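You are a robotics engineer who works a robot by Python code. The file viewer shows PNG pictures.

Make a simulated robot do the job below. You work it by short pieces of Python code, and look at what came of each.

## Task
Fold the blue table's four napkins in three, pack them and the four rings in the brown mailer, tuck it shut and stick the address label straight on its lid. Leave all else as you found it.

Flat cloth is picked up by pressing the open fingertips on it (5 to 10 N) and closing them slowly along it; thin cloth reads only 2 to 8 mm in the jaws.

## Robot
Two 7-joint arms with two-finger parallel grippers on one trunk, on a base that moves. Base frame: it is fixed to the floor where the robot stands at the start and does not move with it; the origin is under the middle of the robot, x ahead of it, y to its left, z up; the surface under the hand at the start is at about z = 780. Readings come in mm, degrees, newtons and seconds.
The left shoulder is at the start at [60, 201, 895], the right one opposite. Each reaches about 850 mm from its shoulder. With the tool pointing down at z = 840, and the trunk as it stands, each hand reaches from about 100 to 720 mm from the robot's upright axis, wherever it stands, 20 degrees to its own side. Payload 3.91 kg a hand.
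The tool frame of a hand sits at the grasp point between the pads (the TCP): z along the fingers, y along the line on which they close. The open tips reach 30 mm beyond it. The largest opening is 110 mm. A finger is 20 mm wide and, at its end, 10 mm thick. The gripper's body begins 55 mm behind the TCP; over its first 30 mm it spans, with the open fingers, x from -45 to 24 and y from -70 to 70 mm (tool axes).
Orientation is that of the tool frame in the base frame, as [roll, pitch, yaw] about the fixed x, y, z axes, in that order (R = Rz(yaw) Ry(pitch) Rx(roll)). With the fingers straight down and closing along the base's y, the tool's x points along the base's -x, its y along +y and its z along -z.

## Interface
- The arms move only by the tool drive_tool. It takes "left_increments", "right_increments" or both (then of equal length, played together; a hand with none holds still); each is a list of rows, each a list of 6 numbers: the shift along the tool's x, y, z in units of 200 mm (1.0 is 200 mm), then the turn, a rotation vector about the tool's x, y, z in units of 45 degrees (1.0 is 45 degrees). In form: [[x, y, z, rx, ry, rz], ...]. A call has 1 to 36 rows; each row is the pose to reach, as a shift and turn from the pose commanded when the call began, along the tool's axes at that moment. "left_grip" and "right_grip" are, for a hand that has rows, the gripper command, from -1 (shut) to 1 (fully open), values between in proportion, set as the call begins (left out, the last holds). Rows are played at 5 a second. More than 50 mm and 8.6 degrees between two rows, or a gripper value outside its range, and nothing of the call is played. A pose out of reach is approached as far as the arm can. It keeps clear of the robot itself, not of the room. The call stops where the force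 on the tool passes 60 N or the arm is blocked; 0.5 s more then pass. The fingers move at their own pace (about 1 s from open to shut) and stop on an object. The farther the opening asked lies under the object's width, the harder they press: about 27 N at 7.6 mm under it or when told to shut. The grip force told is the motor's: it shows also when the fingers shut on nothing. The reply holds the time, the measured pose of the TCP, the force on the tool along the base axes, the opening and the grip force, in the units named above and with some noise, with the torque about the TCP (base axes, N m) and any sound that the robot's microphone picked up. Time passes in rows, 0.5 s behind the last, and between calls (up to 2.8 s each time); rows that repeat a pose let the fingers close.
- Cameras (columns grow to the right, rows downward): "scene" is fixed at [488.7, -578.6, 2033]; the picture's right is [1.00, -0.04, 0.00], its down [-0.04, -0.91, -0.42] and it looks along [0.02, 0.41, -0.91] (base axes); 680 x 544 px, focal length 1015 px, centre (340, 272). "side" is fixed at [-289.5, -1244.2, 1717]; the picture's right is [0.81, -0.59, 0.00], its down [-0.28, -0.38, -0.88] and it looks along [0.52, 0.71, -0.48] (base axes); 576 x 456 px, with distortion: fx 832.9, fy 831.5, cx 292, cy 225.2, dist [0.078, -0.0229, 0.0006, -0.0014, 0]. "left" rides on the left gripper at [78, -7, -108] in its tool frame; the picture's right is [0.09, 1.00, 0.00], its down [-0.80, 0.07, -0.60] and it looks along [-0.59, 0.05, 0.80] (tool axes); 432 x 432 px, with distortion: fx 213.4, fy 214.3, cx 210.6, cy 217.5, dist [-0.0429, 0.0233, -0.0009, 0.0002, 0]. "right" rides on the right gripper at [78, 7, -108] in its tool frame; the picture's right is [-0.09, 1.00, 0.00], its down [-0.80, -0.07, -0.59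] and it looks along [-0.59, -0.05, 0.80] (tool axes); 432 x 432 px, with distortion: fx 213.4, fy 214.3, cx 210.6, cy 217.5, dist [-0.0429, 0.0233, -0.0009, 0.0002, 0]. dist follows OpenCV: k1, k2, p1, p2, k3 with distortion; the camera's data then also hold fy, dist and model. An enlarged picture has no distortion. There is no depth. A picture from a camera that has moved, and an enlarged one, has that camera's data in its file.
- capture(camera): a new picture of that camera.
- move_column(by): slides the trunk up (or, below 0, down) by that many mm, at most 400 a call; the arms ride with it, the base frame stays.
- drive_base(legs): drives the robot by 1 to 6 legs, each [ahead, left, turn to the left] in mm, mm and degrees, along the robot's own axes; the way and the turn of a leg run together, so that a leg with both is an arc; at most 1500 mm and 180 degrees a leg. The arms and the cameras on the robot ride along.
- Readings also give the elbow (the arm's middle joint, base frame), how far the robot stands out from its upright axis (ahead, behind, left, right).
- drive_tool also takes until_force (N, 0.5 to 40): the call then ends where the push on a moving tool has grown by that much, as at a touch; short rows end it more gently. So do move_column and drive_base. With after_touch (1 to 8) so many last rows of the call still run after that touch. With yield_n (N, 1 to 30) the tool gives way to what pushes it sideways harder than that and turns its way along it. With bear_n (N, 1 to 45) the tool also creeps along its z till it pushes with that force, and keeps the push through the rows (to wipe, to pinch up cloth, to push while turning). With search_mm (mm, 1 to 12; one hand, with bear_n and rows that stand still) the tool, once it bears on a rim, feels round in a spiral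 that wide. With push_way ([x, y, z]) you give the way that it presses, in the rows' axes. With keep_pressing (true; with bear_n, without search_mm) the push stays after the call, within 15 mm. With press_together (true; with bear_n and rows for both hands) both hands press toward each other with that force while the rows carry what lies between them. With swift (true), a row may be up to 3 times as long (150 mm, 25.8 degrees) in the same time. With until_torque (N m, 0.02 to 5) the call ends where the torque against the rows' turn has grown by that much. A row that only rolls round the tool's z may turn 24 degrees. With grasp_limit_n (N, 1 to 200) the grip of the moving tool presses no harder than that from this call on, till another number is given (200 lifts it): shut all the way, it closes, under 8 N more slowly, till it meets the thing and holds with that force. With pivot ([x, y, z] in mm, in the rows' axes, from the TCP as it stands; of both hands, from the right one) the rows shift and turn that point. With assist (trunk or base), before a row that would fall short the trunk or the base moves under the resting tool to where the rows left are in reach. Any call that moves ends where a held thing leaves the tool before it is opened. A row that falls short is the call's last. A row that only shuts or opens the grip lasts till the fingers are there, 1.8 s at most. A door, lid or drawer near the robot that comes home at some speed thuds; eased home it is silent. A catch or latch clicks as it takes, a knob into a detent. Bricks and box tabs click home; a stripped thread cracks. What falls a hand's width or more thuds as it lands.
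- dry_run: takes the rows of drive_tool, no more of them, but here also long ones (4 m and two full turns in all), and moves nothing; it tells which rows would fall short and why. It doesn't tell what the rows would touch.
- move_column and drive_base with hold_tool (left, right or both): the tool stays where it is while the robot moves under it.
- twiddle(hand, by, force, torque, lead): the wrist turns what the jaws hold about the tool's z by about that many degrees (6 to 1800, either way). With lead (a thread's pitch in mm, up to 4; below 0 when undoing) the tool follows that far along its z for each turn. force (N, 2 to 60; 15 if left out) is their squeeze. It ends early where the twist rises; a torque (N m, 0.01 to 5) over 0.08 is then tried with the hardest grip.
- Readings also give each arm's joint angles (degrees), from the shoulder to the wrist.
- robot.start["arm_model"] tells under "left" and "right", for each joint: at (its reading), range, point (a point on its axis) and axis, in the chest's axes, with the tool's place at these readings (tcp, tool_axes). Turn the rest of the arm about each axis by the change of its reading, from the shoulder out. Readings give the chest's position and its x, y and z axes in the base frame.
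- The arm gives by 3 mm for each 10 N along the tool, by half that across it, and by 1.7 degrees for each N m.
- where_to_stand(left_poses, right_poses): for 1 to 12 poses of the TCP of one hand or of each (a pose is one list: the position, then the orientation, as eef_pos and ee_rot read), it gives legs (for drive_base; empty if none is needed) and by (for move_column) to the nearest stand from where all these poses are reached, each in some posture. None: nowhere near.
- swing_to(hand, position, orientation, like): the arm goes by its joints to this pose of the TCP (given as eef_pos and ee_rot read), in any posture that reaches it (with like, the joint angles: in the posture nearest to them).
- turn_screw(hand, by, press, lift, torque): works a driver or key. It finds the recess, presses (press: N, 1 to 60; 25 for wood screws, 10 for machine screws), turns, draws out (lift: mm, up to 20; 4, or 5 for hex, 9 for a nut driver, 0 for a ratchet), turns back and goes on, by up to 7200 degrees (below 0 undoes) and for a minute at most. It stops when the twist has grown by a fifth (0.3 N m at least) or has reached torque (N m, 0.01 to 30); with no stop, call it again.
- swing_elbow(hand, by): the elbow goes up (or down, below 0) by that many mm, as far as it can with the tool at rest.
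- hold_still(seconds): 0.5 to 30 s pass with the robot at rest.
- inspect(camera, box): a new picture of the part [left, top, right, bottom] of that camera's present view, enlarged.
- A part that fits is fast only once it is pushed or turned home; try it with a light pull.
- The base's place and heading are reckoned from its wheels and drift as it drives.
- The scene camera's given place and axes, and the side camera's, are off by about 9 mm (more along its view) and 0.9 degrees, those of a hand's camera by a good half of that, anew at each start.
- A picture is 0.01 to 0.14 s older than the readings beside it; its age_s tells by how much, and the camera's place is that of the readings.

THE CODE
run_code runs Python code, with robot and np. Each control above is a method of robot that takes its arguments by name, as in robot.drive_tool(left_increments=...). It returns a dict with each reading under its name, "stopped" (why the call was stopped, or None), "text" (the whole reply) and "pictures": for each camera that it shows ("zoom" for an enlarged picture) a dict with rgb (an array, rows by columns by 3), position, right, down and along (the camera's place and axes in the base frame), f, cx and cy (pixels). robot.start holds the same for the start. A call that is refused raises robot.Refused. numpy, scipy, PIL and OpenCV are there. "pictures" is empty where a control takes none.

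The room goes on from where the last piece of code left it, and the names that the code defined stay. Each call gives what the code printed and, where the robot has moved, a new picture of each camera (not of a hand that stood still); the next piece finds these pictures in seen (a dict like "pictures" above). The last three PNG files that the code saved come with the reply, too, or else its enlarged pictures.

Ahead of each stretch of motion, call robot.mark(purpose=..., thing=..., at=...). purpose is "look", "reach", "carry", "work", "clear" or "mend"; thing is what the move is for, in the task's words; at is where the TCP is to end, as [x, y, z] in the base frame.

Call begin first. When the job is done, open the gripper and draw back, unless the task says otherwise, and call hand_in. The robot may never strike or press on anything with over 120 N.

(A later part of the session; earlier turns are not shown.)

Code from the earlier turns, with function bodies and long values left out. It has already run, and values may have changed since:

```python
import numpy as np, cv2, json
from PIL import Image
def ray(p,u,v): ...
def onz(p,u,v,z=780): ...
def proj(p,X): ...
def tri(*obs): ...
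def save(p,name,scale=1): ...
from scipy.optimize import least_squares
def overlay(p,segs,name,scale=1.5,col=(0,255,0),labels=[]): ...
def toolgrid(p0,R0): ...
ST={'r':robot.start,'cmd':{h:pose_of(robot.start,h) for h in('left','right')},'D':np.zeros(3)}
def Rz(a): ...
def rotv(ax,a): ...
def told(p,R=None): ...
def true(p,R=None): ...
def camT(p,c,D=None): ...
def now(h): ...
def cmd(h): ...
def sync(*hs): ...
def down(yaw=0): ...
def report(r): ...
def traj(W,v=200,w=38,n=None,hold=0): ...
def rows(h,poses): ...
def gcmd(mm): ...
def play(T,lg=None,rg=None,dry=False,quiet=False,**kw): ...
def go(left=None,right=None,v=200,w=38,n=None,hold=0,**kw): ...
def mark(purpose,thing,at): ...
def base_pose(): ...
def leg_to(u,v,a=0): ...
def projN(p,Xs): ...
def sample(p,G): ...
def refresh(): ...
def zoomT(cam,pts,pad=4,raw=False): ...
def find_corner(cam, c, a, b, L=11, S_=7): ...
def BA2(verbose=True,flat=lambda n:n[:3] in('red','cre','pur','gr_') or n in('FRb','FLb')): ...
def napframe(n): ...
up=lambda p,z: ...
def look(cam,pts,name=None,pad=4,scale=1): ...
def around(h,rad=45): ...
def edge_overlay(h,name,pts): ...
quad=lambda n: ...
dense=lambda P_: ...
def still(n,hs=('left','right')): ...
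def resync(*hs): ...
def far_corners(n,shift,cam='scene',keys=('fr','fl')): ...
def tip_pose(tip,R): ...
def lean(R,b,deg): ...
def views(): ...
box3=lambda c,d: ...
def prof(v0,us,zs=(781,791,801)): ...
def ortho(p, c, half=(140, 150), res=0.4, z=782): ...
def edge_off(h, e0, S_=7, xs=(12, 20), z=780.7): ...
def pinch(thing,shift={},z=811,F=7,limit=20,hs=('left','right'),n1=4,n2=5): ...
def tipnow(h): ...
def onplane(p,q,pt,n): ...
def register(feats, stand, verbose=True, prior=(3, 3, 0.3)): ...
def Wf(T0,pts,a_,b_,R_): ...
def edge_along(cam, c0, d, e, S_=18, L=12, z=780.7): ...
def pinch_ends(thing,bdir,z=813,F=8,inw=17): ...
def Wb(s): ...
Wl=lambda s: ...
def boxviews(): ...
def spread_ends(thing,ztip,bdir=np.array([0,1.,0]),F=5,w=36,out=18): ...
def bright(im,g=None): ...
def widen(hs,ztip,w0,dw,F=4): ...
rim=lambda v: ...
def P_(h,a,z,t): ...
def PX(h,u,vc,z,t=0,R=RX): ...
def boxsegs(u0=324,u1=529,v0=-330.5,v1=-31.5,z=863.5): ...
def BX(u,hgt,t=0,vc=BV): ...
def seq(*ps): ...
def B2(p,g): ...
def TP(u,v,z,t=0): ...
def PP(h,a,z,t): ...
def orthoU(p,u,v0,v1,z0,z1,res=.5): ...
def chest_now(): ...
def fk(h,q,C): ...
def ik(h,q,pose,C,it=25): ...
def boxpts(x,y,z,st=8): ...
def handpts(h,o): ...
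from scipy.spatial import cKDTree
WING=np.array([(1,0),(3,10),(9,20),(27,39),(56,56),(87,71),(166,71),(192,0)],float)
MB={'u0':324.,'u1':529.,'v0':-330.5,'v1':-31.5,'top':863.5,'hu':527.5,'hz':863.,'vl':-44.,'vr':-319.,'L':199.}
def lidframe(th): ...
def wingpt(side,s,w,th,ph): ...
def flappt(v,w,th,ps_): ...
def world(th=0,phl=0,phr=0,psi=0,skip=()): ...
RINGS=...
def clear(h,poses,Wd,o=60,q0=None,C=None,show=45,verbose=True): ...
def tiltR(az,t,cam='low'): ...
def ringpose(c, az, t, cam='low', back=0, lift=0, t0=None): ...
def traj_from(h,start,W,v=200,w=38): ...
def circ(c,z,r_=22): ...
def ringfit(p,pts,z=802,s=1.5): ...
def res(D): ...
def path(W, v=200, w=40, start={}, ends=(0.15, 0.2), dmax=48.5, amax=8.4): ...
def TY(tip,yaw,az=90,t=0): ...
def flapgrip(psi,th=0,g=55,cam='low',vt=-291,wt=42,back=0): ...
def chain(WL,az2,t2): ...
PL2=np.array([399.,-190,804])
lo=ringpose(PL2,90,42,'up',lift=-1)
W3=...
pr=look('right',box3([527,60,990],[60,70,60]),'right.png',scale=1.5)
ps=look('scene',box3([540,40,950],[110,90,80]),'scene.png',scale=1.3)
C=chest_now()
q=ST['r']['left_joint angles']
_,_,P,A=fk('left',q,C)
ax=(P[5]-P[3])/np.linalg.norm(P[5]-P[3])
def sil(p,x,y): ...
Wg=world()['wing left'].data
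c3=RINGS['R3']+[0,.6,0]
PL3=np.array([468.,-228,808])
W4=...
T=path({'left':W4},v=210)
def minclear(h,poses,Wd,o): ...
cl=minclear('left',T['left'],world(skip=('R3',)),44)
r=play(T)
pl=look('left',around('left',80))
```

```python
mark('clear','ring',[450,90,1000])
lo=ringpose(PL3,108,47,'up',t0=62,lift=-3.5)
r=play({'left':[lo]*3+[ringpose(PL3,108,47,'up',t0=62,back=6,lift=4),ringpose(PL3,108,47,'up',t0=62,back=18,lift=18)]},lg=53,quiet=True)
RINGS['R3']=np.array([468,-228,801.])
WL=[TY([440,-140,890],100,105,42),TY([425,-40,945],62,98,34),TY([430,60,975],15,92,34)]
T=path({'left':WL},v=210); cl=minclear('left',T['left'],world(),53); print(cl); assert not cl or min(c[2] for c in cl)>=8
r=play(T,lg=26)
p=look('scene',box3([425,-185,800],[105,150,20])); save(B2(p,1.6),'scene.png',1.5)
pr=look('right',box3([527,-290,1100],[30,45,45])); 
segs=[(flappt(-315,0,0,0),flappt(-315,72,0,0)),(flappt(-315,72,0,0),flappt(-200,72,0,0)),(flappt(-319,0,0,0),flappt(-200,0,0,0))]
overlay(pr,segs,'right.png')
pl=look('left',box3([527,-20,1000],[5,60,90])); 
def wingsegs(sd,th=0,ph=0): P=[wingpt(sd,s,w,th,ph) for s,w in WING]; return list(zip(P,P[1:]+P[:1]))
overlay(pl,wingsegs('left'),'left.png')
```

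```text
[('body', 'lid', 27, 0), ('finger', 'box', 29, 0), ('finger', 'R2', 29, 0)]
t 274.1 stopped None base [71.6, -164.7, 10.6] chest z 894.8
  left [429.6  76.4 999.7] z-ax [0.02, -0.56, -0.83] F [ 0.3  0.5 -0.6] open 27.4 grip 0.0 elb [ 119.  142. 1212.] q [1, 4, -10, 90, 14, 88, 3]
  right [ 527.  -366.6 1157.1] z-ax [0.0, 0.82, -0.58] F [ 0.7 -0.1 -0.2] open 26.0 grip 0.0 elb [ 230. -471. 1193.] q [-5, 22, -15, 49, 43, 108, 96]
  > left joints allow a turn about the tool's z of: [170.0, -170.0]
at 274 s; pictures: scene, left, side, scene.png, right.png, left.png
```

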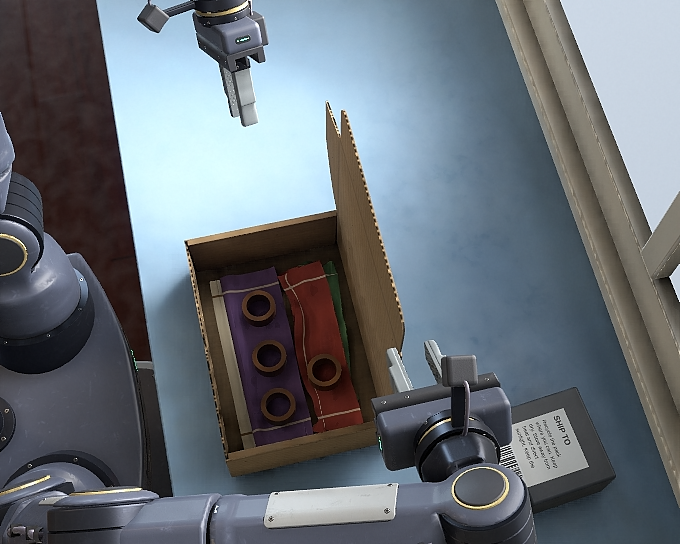

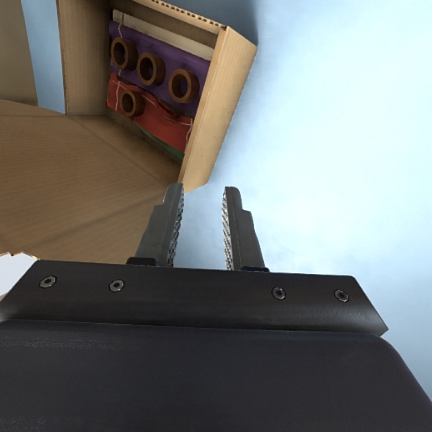

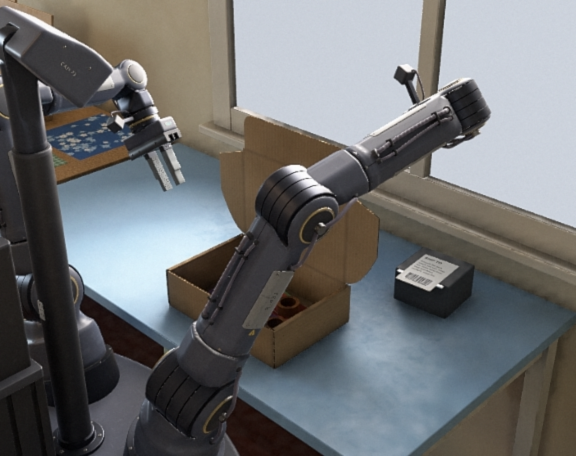

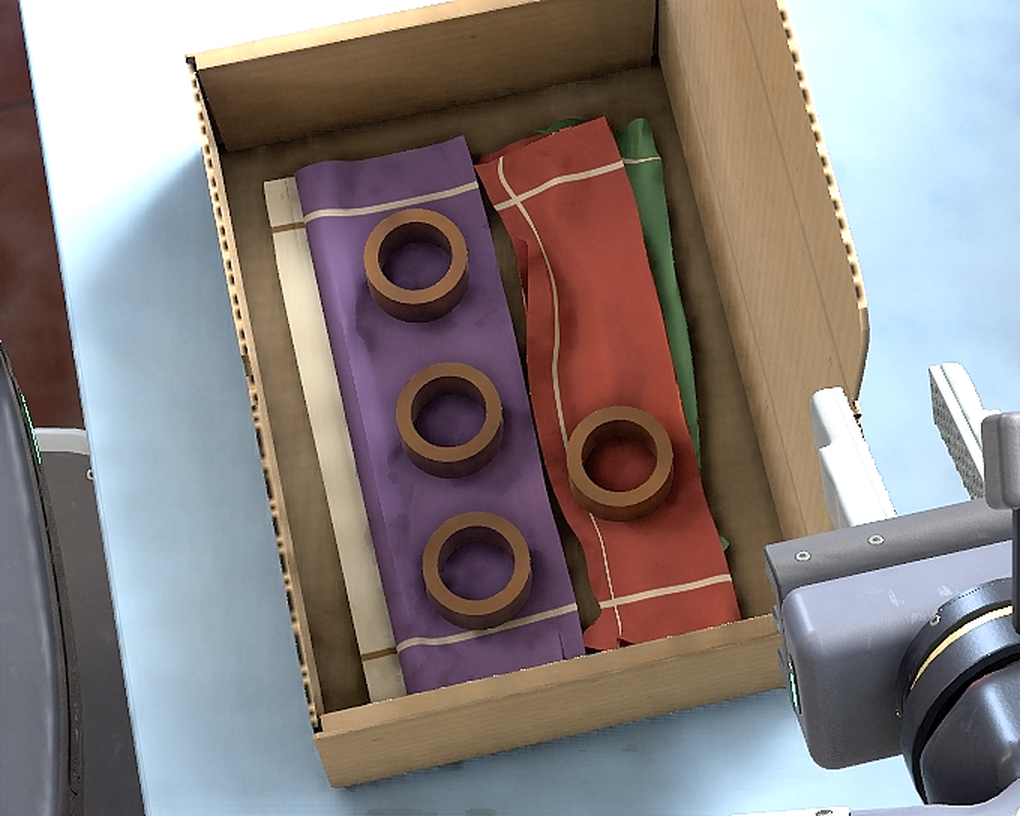

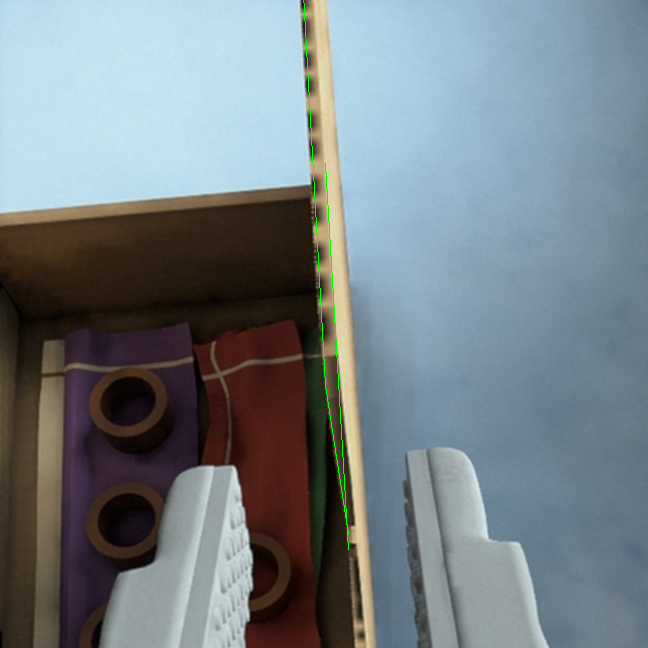

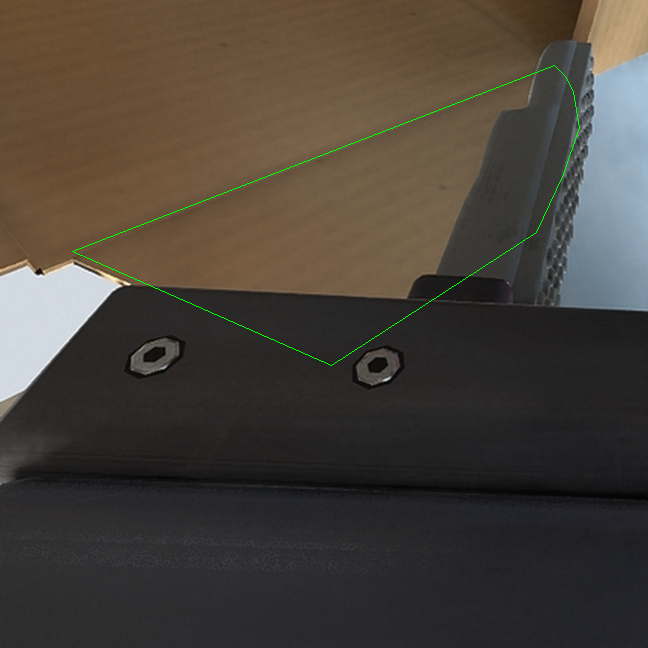

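```python
pl=look('left',box3([527,-75,1055],[3,45,25])); a=orthoU(B2(pl,1.5),526.3,-130,-20,1010,1100,.15)
ps=look('side',box3([527,-50,1060],[3,60,40])); b_=orthoU(B2(ps,1.5),526.3,-130,-20,1010,1100,.15)
M=Image.new('RGB',(1480,600)); M.paste(a,(0,0)); M.paste(b_,(740,0)); M.save('m.png')
sc1=look('scene',box3([527,-30,1075],[15,60,65]),'scene.png',scale=1.5)
pl2=look('left',box3([527,-180,900],[3,150,60])); orthoU(B2(pl2,1.8),526.3,-340,0,820,1080,.35).save('l2.png')
```

```text
at 274 s; pictures: m.png, scene.png, l2.png
```

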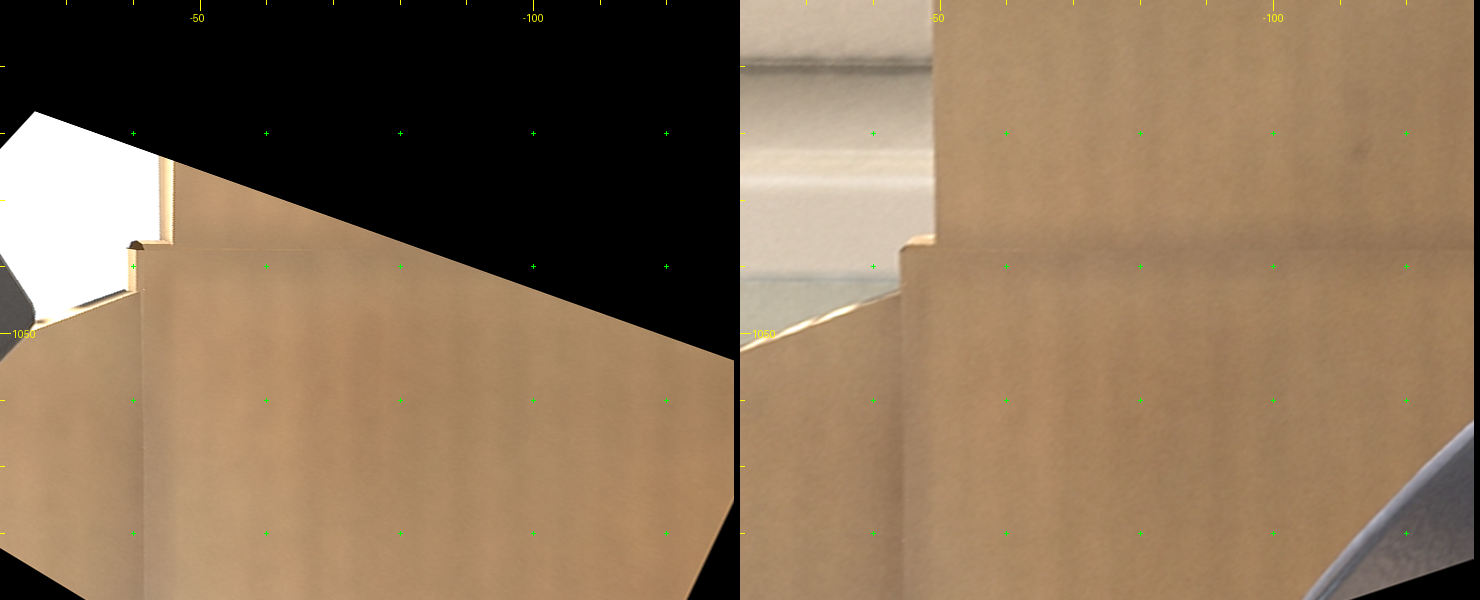

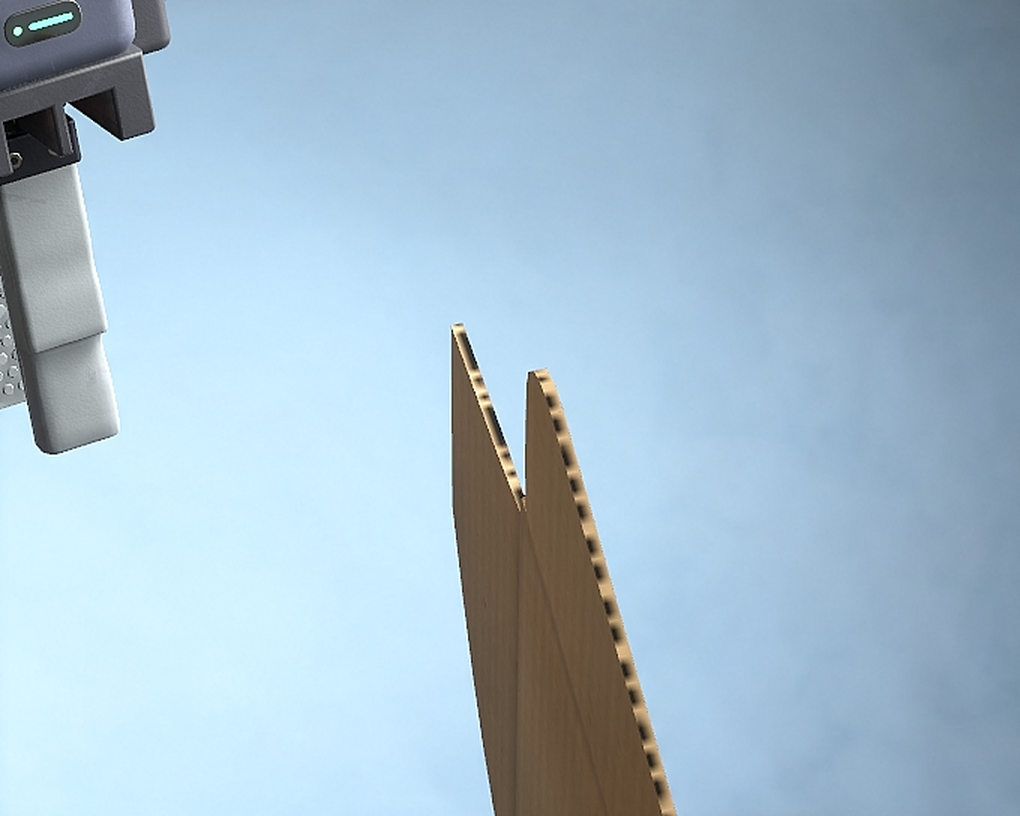

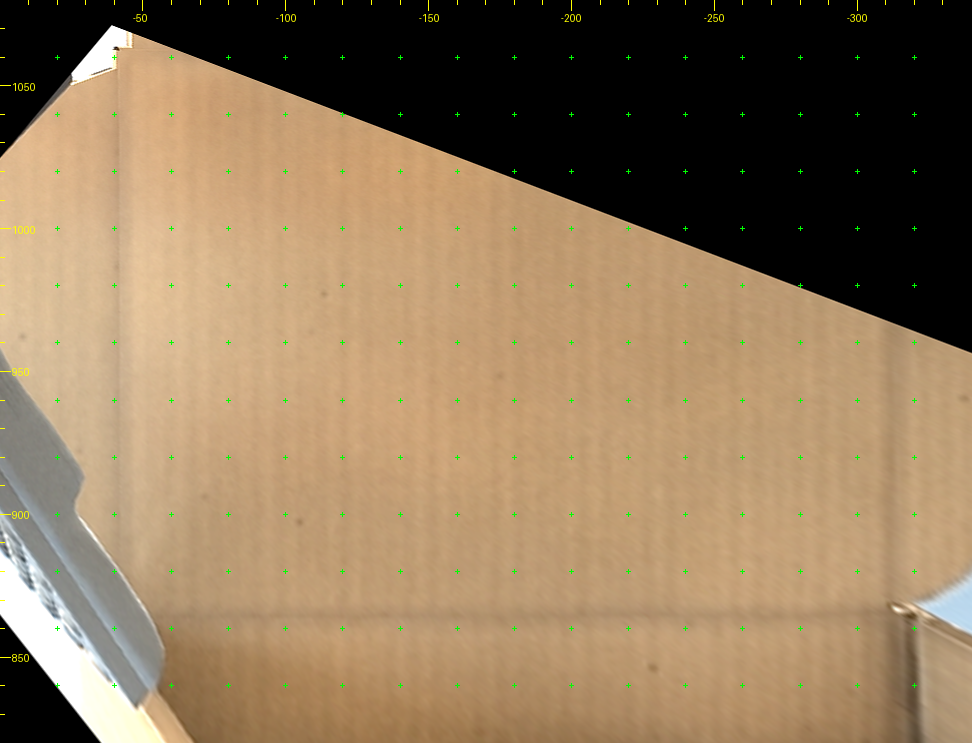

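```python
MB.update(hu=528.3,hz=863.3,L=199.3,vl=-42.7,vr=-319.3)
Wn=world(skip=('flap',))
for g,vt,wt in((55,-291,42),(52,-293,44),(50,-295,44)):
    q=clear('right',[flapgrip(0,0,g,'up',vt,wt,back=b) for b in(50,40,30,15,0)]+[flapgrip(a,0,g,'up',vt,wt) for a in range(5,146,5)],Wn,4,show=30)
    p=flapgrip(140,0,g,'up',vt,wt); clear('right',[p],Wn,4,q,show=30)
print(ST['r']['right_torque'],ST['r']['right_contact_force'])
```

```text
right 34 rows ikerr 0.1 q end [-3, 27, -25, 117, 104, 105, -107] qmin [-14, -7, -27, 52, 38, 52, -107] qmax [-3, 27, -13, 125, 104, 106, 95] elbow [ 259. -468. 1180.] 
     [('body', 'wing right', 1, 33), ('finger', 'lid', 10, 33), ('finger', 'wing right', 16, 33), ('camera', 'box', 26, 33)]
right 1 rows ikerr 0.0 q end [-4, 24, -25, 119, 104, 102, -102] qmin [-4, 24, -25, 119, 104, 102, -102] qmax [-4, 24, -25, 119, 104, 102, -102] elbow [ 244. -470. 1188.] 
     [('body', 'wing right', 3, 0), ('finger', 'lid', 13, 0), ('finger', 'wing right', 20, 0)]
right 34 rows ikerr 0.2 q end [-8, 29, -30, 118, 108, 109, -108] qmin [-19, -10, -33, 49, 35, 46, -108] qmax [-8, 29, -13, 128, 108, 109, 97] elbow [ 268. -455. 1179.] 
     [('body', 'wing right', 2, 33), ('finger', 'lid', 11, 33), ('finger', 'wing right', 17, 33), ('camera', 'box', 19, 33)]
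right 1 rows ikerr 0.0 q end [-9, 26, -31, 121, 108, 105, -104] qmin [-9, 26, -31, 121, 108, 105, -104] qmax [-9, 26, -31, 121, 108, 105, -104] elbow [ 251. -457. 1188.] 
     [('body', 'wing right', 7, 0), ('finger', 'lid', 14, 0), ('finger', 'wing right', 22, 0), ('camera', 'box', 28, 0)]
right 34 rows ikerr 0.2 q end [-10, 31, -33, 119, 111, 112, -108] qmin [-23, -11, -37, 47, 33, 43, -108] qmax [-8, 31, -14, 129, 111, 112, 98] elbow [ 274. -444. 1179.] 
     [('body', 'wing right', 1, 33), ('finger', 'lid', 11, 33), ('camera', 'box', 16, 33), ('finger', 'wing right', 18, 33)]
right 1 rows ikerr 0.0 q end [-12, 28, -34, 122, 111, 108, -104] qmin [-12, 28, -34, 122, 111, 108, -104] qmax [-12, 28, -34, 122, 111, 108, -104] elbow [ 257. -447. 1187.] 
     [('body', 'wing right', 9, 0), ('finger', 'lid', 14, 0), ('finger', 'wing right', 21, 0), ('camera', 'box', 25, 0)]
[0.0, 0.05, 0.07] [0.7, 0.0, -0.2]
at 274 s; pictures: none, as the robot has not moved
```

```python
FG=lambda psi,th=0,back=0: flapgrip(psi,th,52,'up',-293,44,back)
mark('reach','mailer flap',FG(0)[0])
r=play(path({'right':[FG(0,0,25),FG(0)]},v=100),rg=16,quiet=True)
r=play(still(3,('right',)),rg=4.2); F0=np.array(r['right_contact_force']); M0=np.array(r['right_torque']); print(F0,M0)
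look('right',around('right',45),'right.png',scale=1.3); look('side',box3([527,-300,1105],[30,60,50]),'side.png',scale=1.5)
```

```text
t 277.4 stopped None base [71.6, -164.7, 10.6] chest z 894.8
  left [429.5  76.4 999.8] z-ax [0.02, -0.56, -0.83] F [ 0.2  0.5 -0.6] open 27.4 grip 0.1 elb [ 119.  142. 1212.] q [1, 4, -10, 90, 14, 88, 3]
  right [ 528.2 -317.1 1124.8] z-ax [-0.0, 0.79, -0.61] F [ 0.5 -0.2 -0.2] open 4.3 grip 0.1 elb [ 220. -461. 1201.] q [-12, 21, -14, 60, 38, 99, 95]
  > right joints allow a turn about the tool's z of: [80.0, -270.0]
[ 0.5 -0.1 -0.2] [0.  0.1 0.1]
at 277 s; pictures: scene, right, side, right.png, side.png
```

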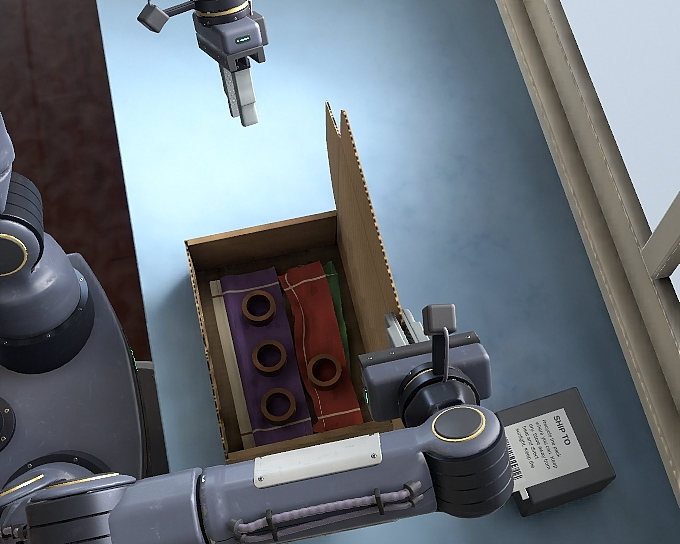

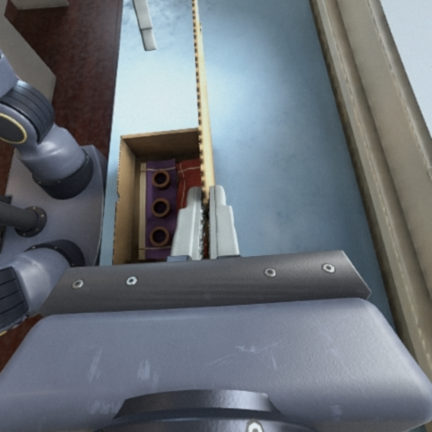

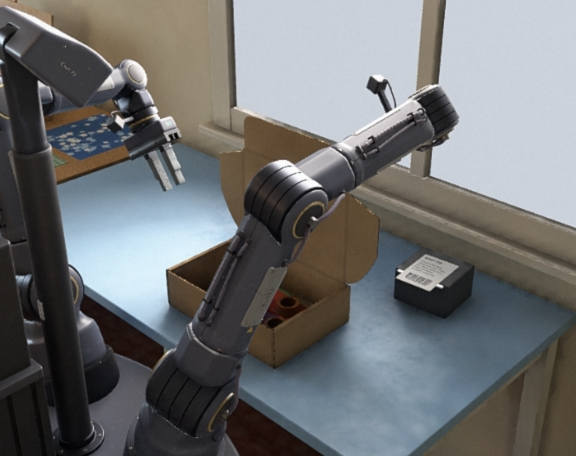

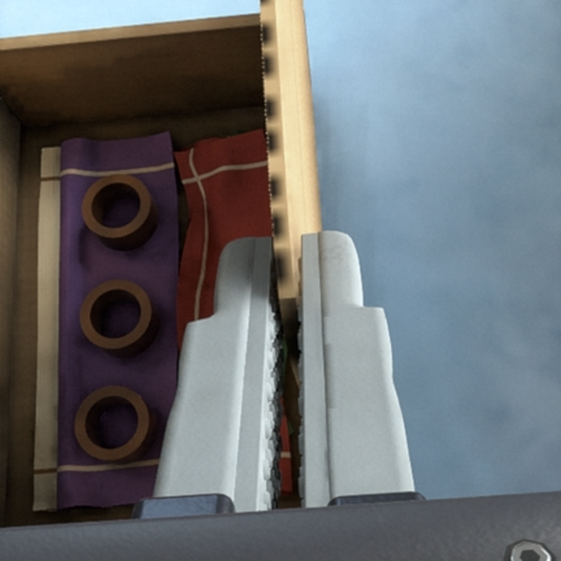

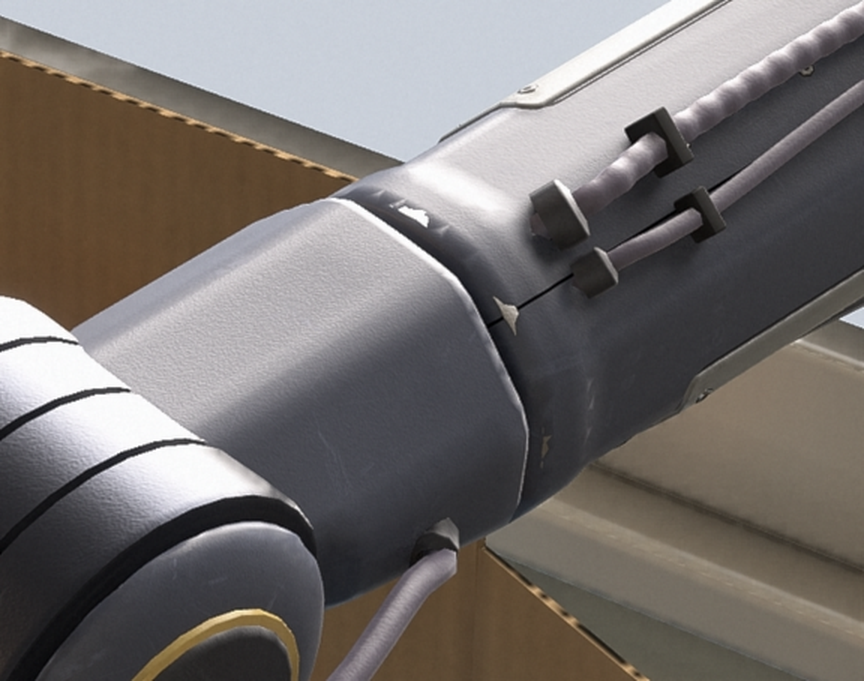

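```python
def wr(h,r=None):
    r=r or ST['r']; z=true([0,0,0]); return (true(r[h+'_contact_force'])-z).round(2).tolist(),(true(r[h+'_torque'])-z).round(3).tolist()
def lidsegs(th,phl,phr,psi):
    H,es,en=lidframe(th); F=[flappt(MB['vl']-4.5,0,th,psi),flappt(MB['vl']-4.5,73,th,psi),flappt(MB['vr']+4.5,73,th,psi),flappt(MB['vr']+4.5,0,th,psi)]
    return wingsegs('left',th,phl)+wingsegs('right',th,phr)+list(zip(F,F[1:]+F[:1]))
def bsegs(): return boxsegs(MB['u0'],MB['u1'],MB['v0'],MB['v1'])
def lidviews(th,phl,phr,psi,cams=('scene','side'),c=[450,-181,960],half=[120,200,160]):
    for cam in cams:
        p=look(cam,box3(c,half)); overlay(B2(p,1.3),lidsegs(th,phl,phr,psi)+bsegs(),cam+'.png',scale=1.6)
print(wr('right'))
mark('work','mailer flap',FG(138)[0])
r=play({'right':[FG(a) for a in (3,9,16,24,32,40,48,56,63,68,70)]}); print(wr('right'))
lidviews(0,0,0,67)
```

```text
([0.48, -0.18, -0.2], [0.008, 0.049, 0.05])
t 280.1 stopped None base [71.6, -164.7, 10.6] chest z 894.8
  left [429.5  76.3 999.8] z-ax [0.02, -0.56, -0.83] F [ 0.4  0.5 -0.6] open 27.4 grip 0.1 elb [ 119.  143. 1212.] q [1, 4, -10, 90, 14, 88, 3]
  right [ 469.4 -317.3 1083.8] z-ax [0.58, 0.79, -0.22] F [ 1.4 -0.7  1. ] open 6.9 grip 11.7 elb [  48. -507. 1202.] q [-16, -10, -18, 114, 62, 47, 10]
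  > right joints allow a turn about the tool's z of: [160.0, -290.0]
([1.39, -0.74, 1.0], [-0.143, 0.41, 0.21])
at 280 s; pictures: scene, right, side, scene.png, side.png
```

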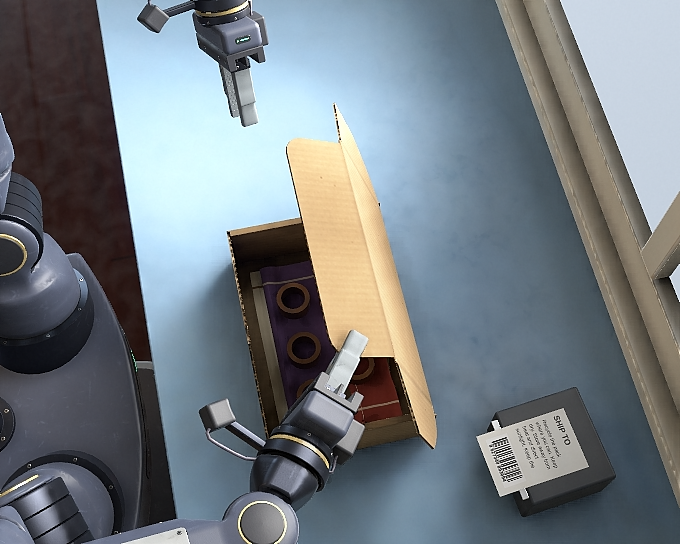

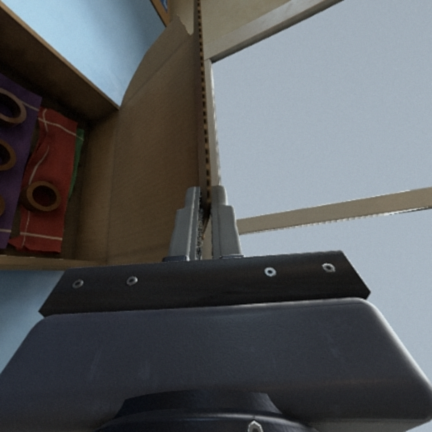

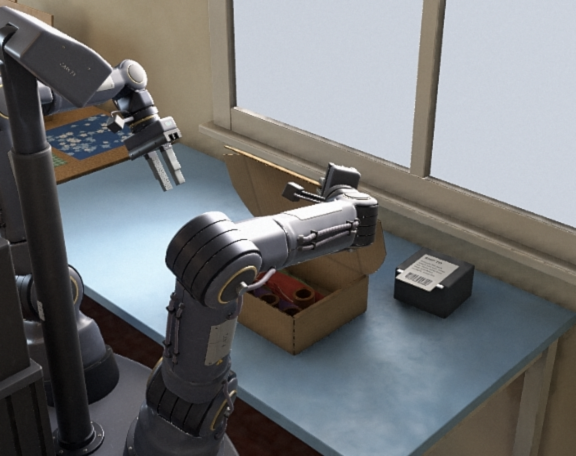

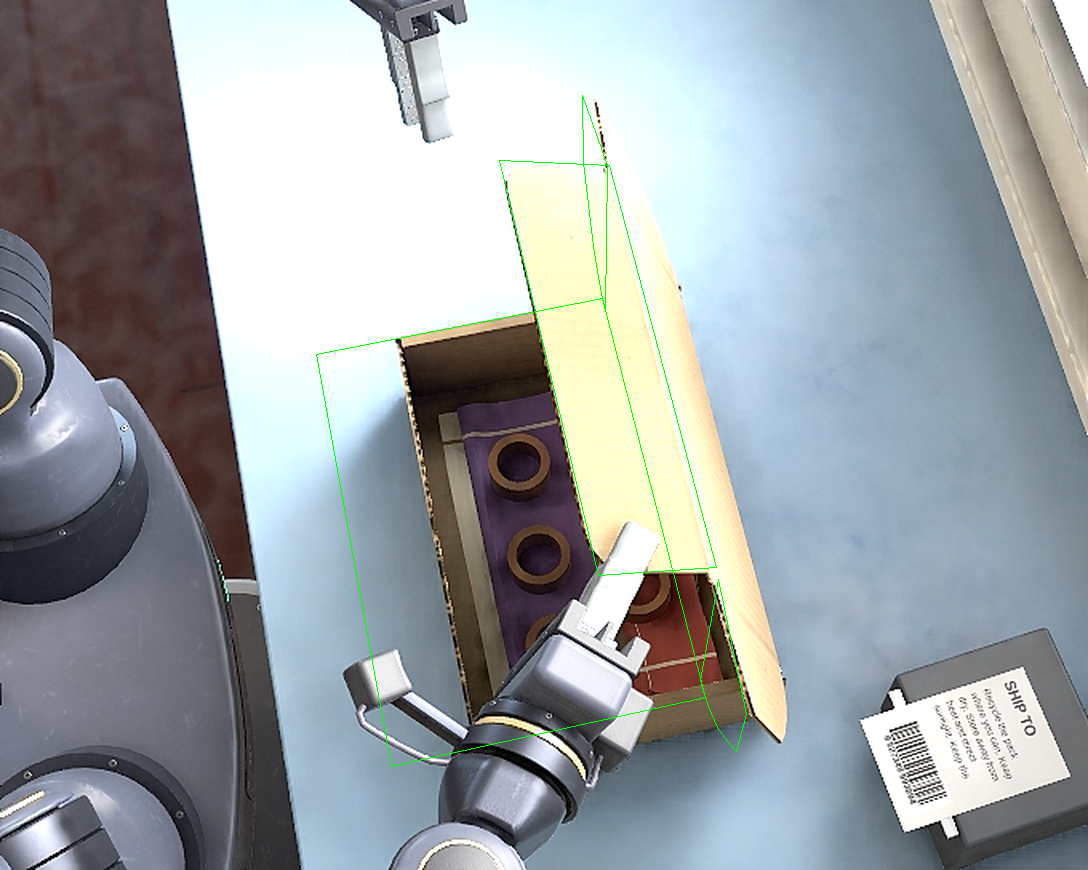

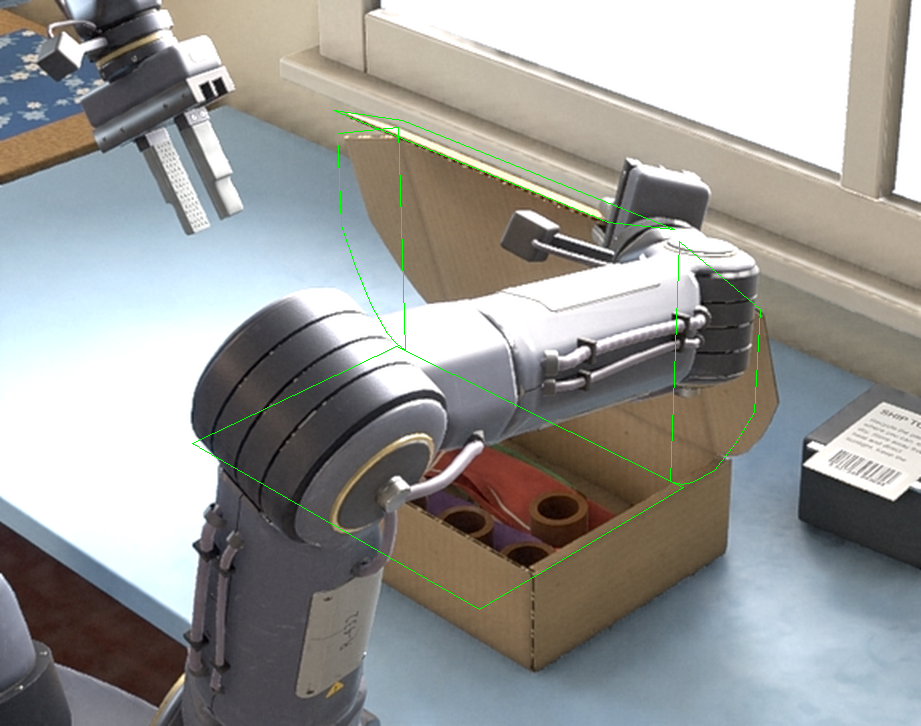

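```python
sA=look('scene',box3([480,-60,900],[120,60,130])); sB=look('side',box3([485,-325,820],[125,20,50])); lA=look('left',box3([480,-60,830],[130,60,50])); sC=look('scene',box3([540,-330,930],[70,70,130]))
save(sA,'a.png',1.5); save(B2(sB,1.4),'b.png',1.7); save(sC,'c.png',1.5)
```

```text
at 280 s; pictures: a.png, b.png, c.png
```

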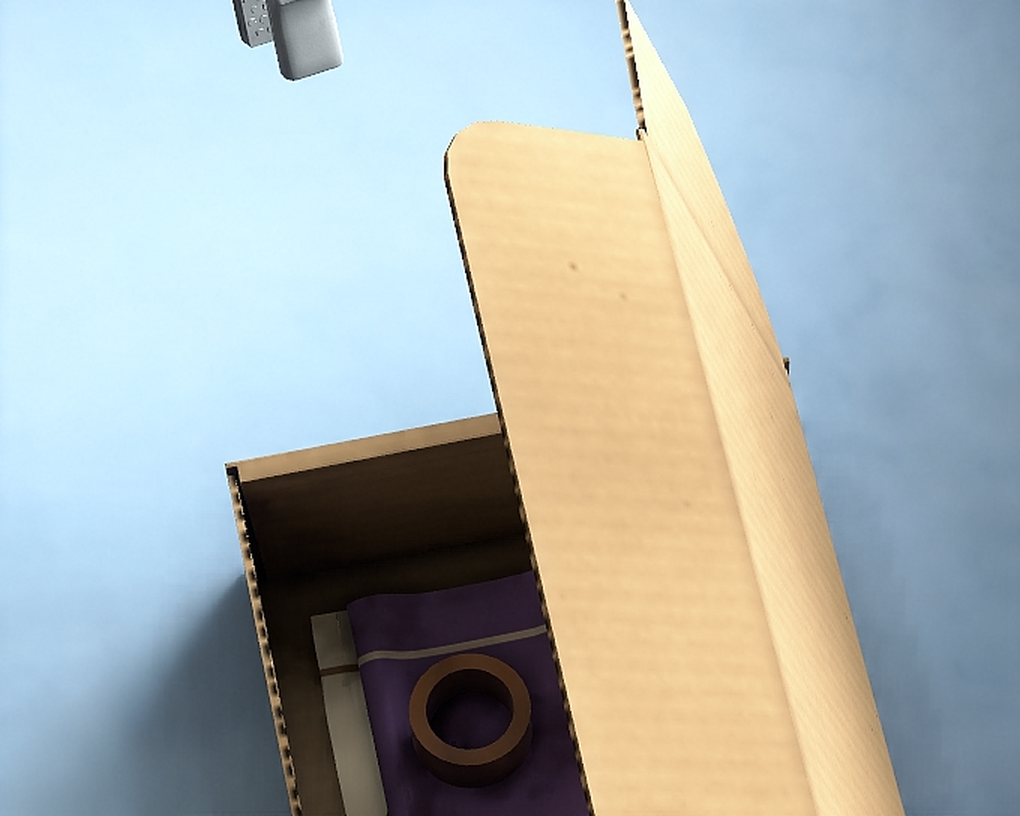

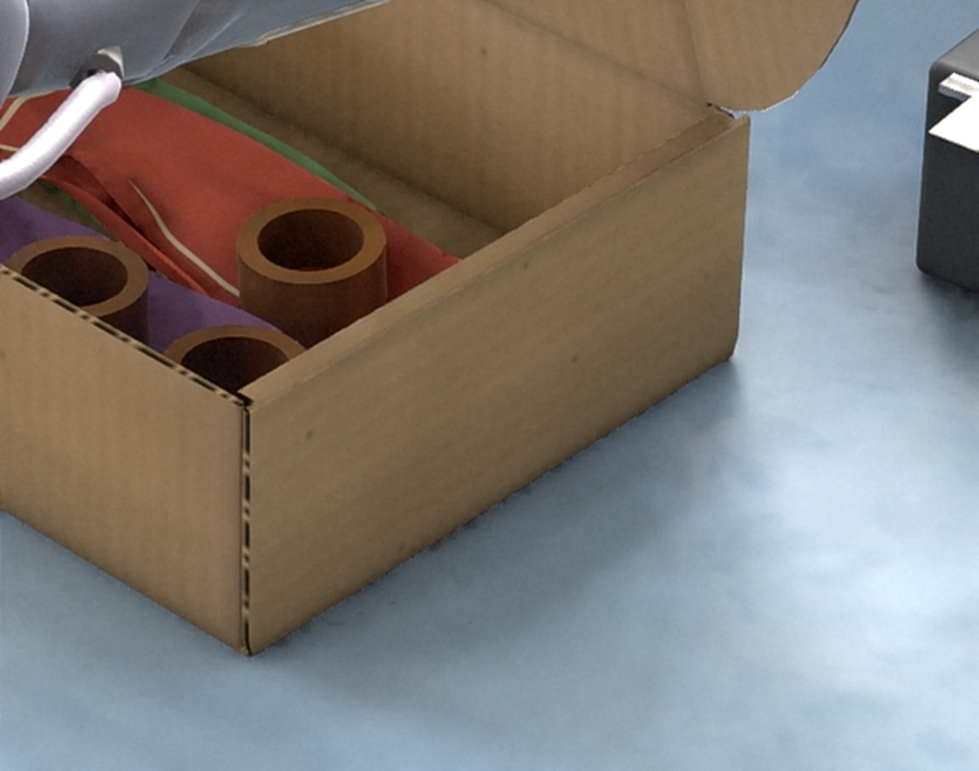

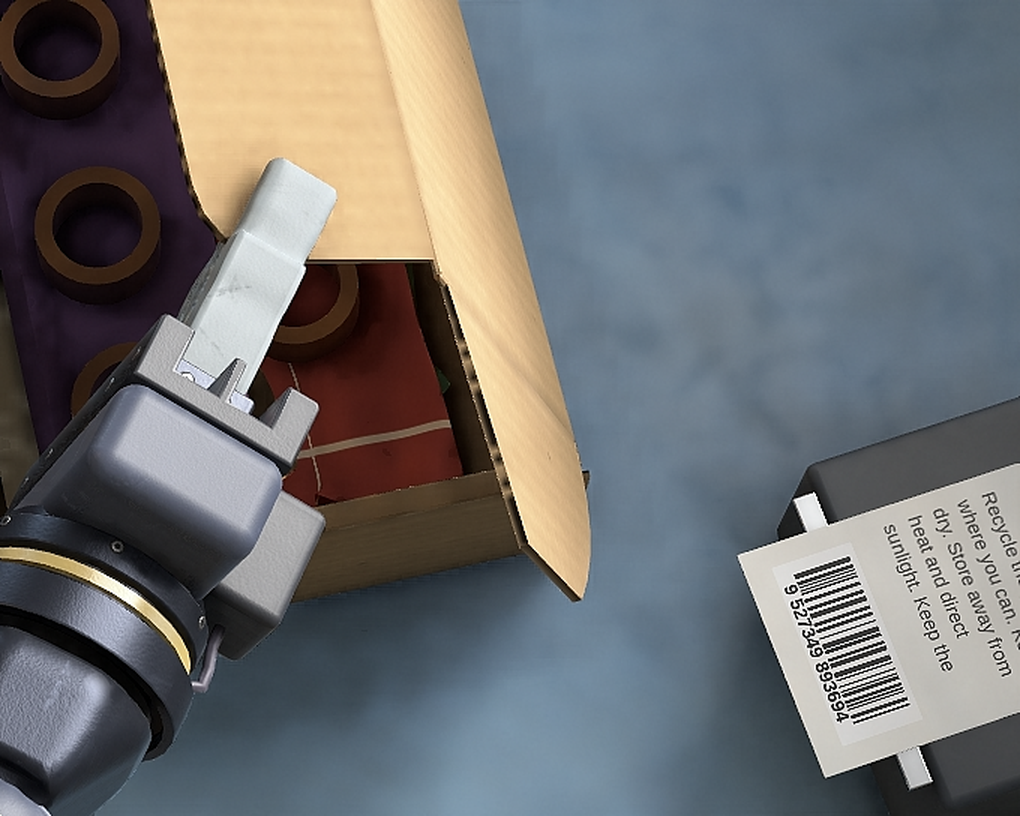

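```python
print('FL',onz(sA,226/1.5,463/1.5,863.5),'BL',onz(sA,789/1.5,358/1.5,863.5),'BR',onz(sC,589/1.5,471/1.5,863.5))
print('side FR top',onz(sB,248/1.7,403/1.7,863.5),'bottom',onz(sB,250/1.7,656/1.7,780),'BR top',onz(sB,749/1.7,116/1.7,863.5),'bottom',onz(sB,733/1.7,354/1.7,780))
print(tri((sC,589/1.5,471/1.5),(sB,749/1.7,116/1.7)))
BP=np.zeros(3)   # shift of the box: du, dv, yaw about its first centre
BC=np.array([426.5,-181,0])
def BT(p,bp=None): bp=BP if bp is None else bp; return (np.array(p,float)-BC)@Rz(bp[2]).T+BC+[bp[0],bp[1],0]
def BTP(pose): return BT(pose[0]),Rz(BP[2])@pose[1]
def fitbox(obs,x0,free,verbose=True):
    # x: du,dv,yaw,theta,phl,phr,psi ; obs: (picture,px,py,fn(x)->point in the box's first place)
    x0=np.array(x0,float)
    def f(y):
        x=x0.copy(); x[free]=y; return np.ravel([(proj(p,BT(fn(x),x[:3]))-[a,b])*((BT(fn(x),x[:3])-p['position'])@p['along'])/p['f'] for p,a,b,fn in obs])
    s=least_squares(f,x0[free],loss='soft_l1'); x=x0.copy(); x[free]=s.x
    if verbose: print('fit',x.round(1).tolist(),'res',s.fun.round(1).tolist())
    return x
cFL=lambda x:[324,-31.5,863.5]; cBL=lambda x:[529,-31.5,863.5]; cBR=lambda x:[529,-330.5,863.5]; cFR=lambda x:[324,-330.5,863.5]
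obs=[(sA,226/1.5,463/1.5,cFL),(sA,789/1.5,358/1.5,cBL),(sC,589/1.5,471/1.5,cBR),
     (sA,641/1.5,140/1.5,lambda x:flappt(-47.2,0,x[3],x[6])),(sC,432/1.5,261/1.5,lambda x:flappt(-314.8,0,x[3],x[6])),
     (sC,521/1.5,546/1.5,lambda x:wingpt('right',166,71,x[3],x[5])),(sC,581/1.5,601/1.5,lambda x:wingpt('right',87,71,x[3],x[5])),
     (sA,446/1.5,165/1.5,lambda x:flappt(-47.2-17,73,x[3],x[6])),(sA,485/1.5,122/1.5,lambda x:flappt(-47.2,56,x[3],x[6]))]
X=fitbox(obs,[55,0,0,15,0,0,50],[0,1,2,3,5,6])
p,R=now('right'); print('tip',p+30*R[:,2],'pad normal',R[:,1], np.degrees(np.arctan2(-R[2,1],R[0,1])))
r=ST['r']; print(r['text'])
```

```text
FL [380.4 -30.7 863.5] BL [586.1 -33.  863.5] BR [ 583.4 -330.4  863.5]
side FR top [ 378.8 -327.8  863.5] bottom [ 379.3 -328.2  780. ] BR top [ 582.6 -332.   863.5] bottom [ 583.  -330.3  780. ]
(array([ 583.8, -330.5,  862.4]), [0.5, 0.5])
fit [55.6, 0.0, -0.5, 17.1, 0.0, 0.5, 44.7] res [0.5, -0.2, -0.3, -0.4, 0.1, 1.0, 0.1, -0.2, 0.6, 0.9, 0.6, 0.1, -0.7, -0.2, -0.5, -0.6, -0.5, -0.2]
tip [ 486.7 -293.8 1077.2] pad normal [0.4 0.  0.9] -69.44503485004127
time_s: 280.1
left_eef_pos: [412.5, 146.8, 999.8]
left_ee_rot: [-146.8, -7.3, -157.4]
left_contact_force: [0.3, 0.6, -0.6]
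left_torque: [-0.11, 0.02, -0.05]
left_opening: 27.4
left_finger_force: 0.1
left_joint angles: [0.6, 4.1, -9.7, 90.3, 14.4, 87.5, 3.1]
left_elbow: [95.0, 160.0, 1212.0]
right_eef_pos: [517.8, -234.6, 1083.8]
right_ee_rot: [103.2, -15.9, 149.6]
right_contact_force: [1.5, -0.5, 1.0]
right_torque: [-0.21, 0.38, 0.21]
right_opening: 6.9
right_finger_force: 11.7
right_joint angles: [-16.3, -10.0, -17.7, 113.8, 61.5, 46.8, 9.5]
right_elbow: [134.0, -491.9, 1202.0]
right joints allow a turn about the tool's z of: [160.0, -290.0]
trunk travel left (down, up): [-340.0, 250.0]
robot x, y, heading: [71.6, -164.7, 10.6]
stands out: [460.0, 290.0, 420.0, 400.0]
chest position: [70.9, -167.5, 894.8]
chest axes: [[0.9834, 0.1817, -0.001], [-0.1817, 0.9834, -0.0001], [0.0009, 0.0002, 1.0]]
at 280 s; pictures: none, as the robot has not moved
```

```python
BP=X[:3].copy()
_world0=world
def world(th=0,phl=0,phr=0,psi=0,skip=(),bp=None):
    W=_world0(th,phl,phr,psi,skip); return {k:(t if k=='dispenser' else cKDTree(BT(t.data,bp))) for k,t in W.items()}
def lidviews(th,phl,phr,psi,cams=('scene','side'),c=[450,-181,960],half=[120,200,160],g=1.1):
    out=[]
    for cam in cams:
        p=look(cam,box3(c,half)); overlay(B2(p,g),[(BT(a),BT(b)) for a,b in lidsegs(th,phl,phr,psi)+bsegs()],cam+'.png',scale=1.6); out.append(p)
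    return out
wv=-150; uw=BT([327,wv,0])[0]; print(uw)
WL=[TY([400,-30,945],-25,110,20),TY([uw-8,wv+8,895],-80,170,8),TY([uw-8,wv,872],-90,180,6),TY([uw-7,wv,838],-90,180,6)]
T=path({'left':WL},v=190); cl=minclear('left',T['left'],world(17,0,0,45),27); print(cl)
mark('mend','mailer',WL[-1][0])
r=play(T)
look('left',around('left',60),'left.png',scale=1.3); print(wr('left'),wr('right'))
```

```text
382.8878477756466
[('finger', 'box', 4, 17)]
t 284.1 stopped None base [71.6, -164.7, 10.6] chest z 894.8
  left [ 372.6 -151.6  867. ] z-ax [0.1, 0.0, -0.99] F [ 0.2  0.3 -0.8] open 27.4 grip 0.0 elb [ 202.   85. 1211.] q [-27, 21, 19, 114, -29, 61, -29]
  right [ 469.6 -317.6 1083.6] z-ax [0.58, 0.78, -0.22] F [1.3 0.5 0.3] open 6.6 grip 11.0 elb [  48. -508. 1202.] q [-16, -10, -18, 114, 61, 47, 10]
  > left joints allow a turn about the tool's z of: [180.0, -250.0]
([0.25, 0.26, -0.8], [-0.036, 0.026, -0.01]) ([1.3, 0.49, 0.3], [-0.168, 0.384, 0.12])
at 284 s; pictures: scene, left, side, left.png
```

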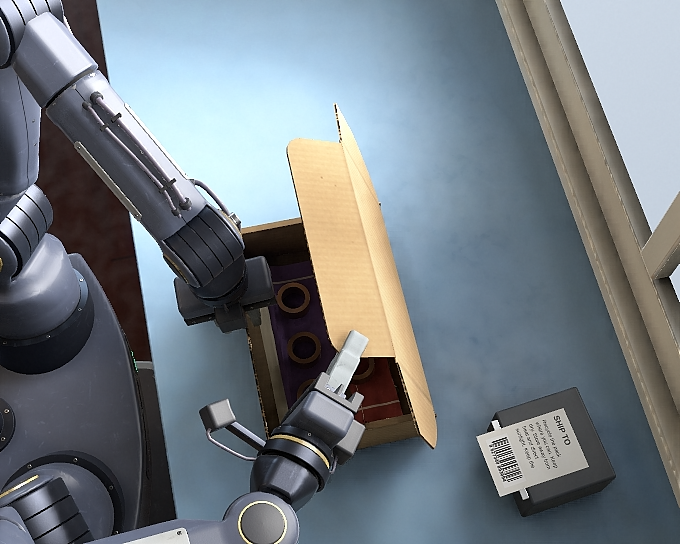

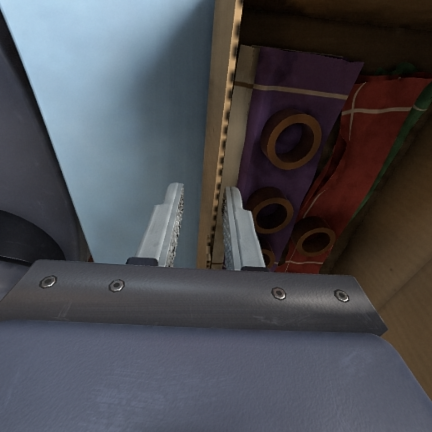

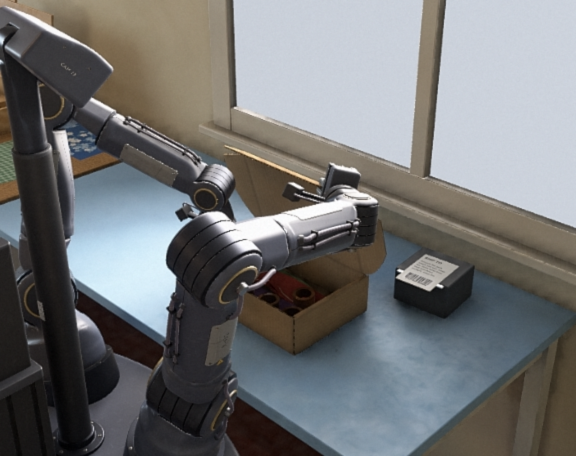

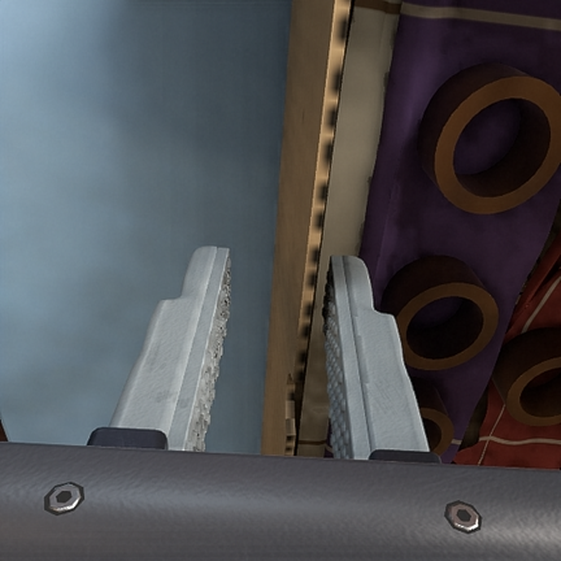

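```python
p0,R0_=cmd('left'); fr=[.05,.15,.3,.47,.64,.79,.91,.98,1]
mark('mend','mailer',p0+[-59.6,0,0])
r=play({'left':[(p0+[-59.6*f,0,0],R0_) for f in fr],'right':[FG(70+20*f**1.5) for f in fr]}); print(wr('left'),wr('right'))
BP[:]=0; lidviews(0,0,0,88)
```

```text
t 286.8 stopped None base [71.6, -164.7, 10.6] chest z 895.5
  left [ 313.4 -150.8  867.5] z-ax [0.1, 0.0, -0.99] F [ 1.5  0.3 -0.7] open 25.1 grip 0.9 elb [ 171.   97. 1218.] q [-31, 15, 22, 122, -26, 60, -23]
  right [ 464.8 -318.1 1063.3] z-ax [0.61, 0.79, 0.0] F [0.6 0.3 3.2] open 5.0 grip 4.8 elb [  62. -508. 1204.] q [-22, -8, -29, 124, 87, 52, -35]
  > left joints allow a turn about the tool's z of: [190.0, -200.0]
  > right joints allow a turn about the tool's z of: [200.0, -130.0]
([1.46, 0.26, -0.7], [-0.076, 0.033, 0.0]) ([0.56, 0.31, 3.2], [-0.054, 0.161, 0.23])
at 287 s; pictures: scene, right, left, side, scene.png, side.png
```

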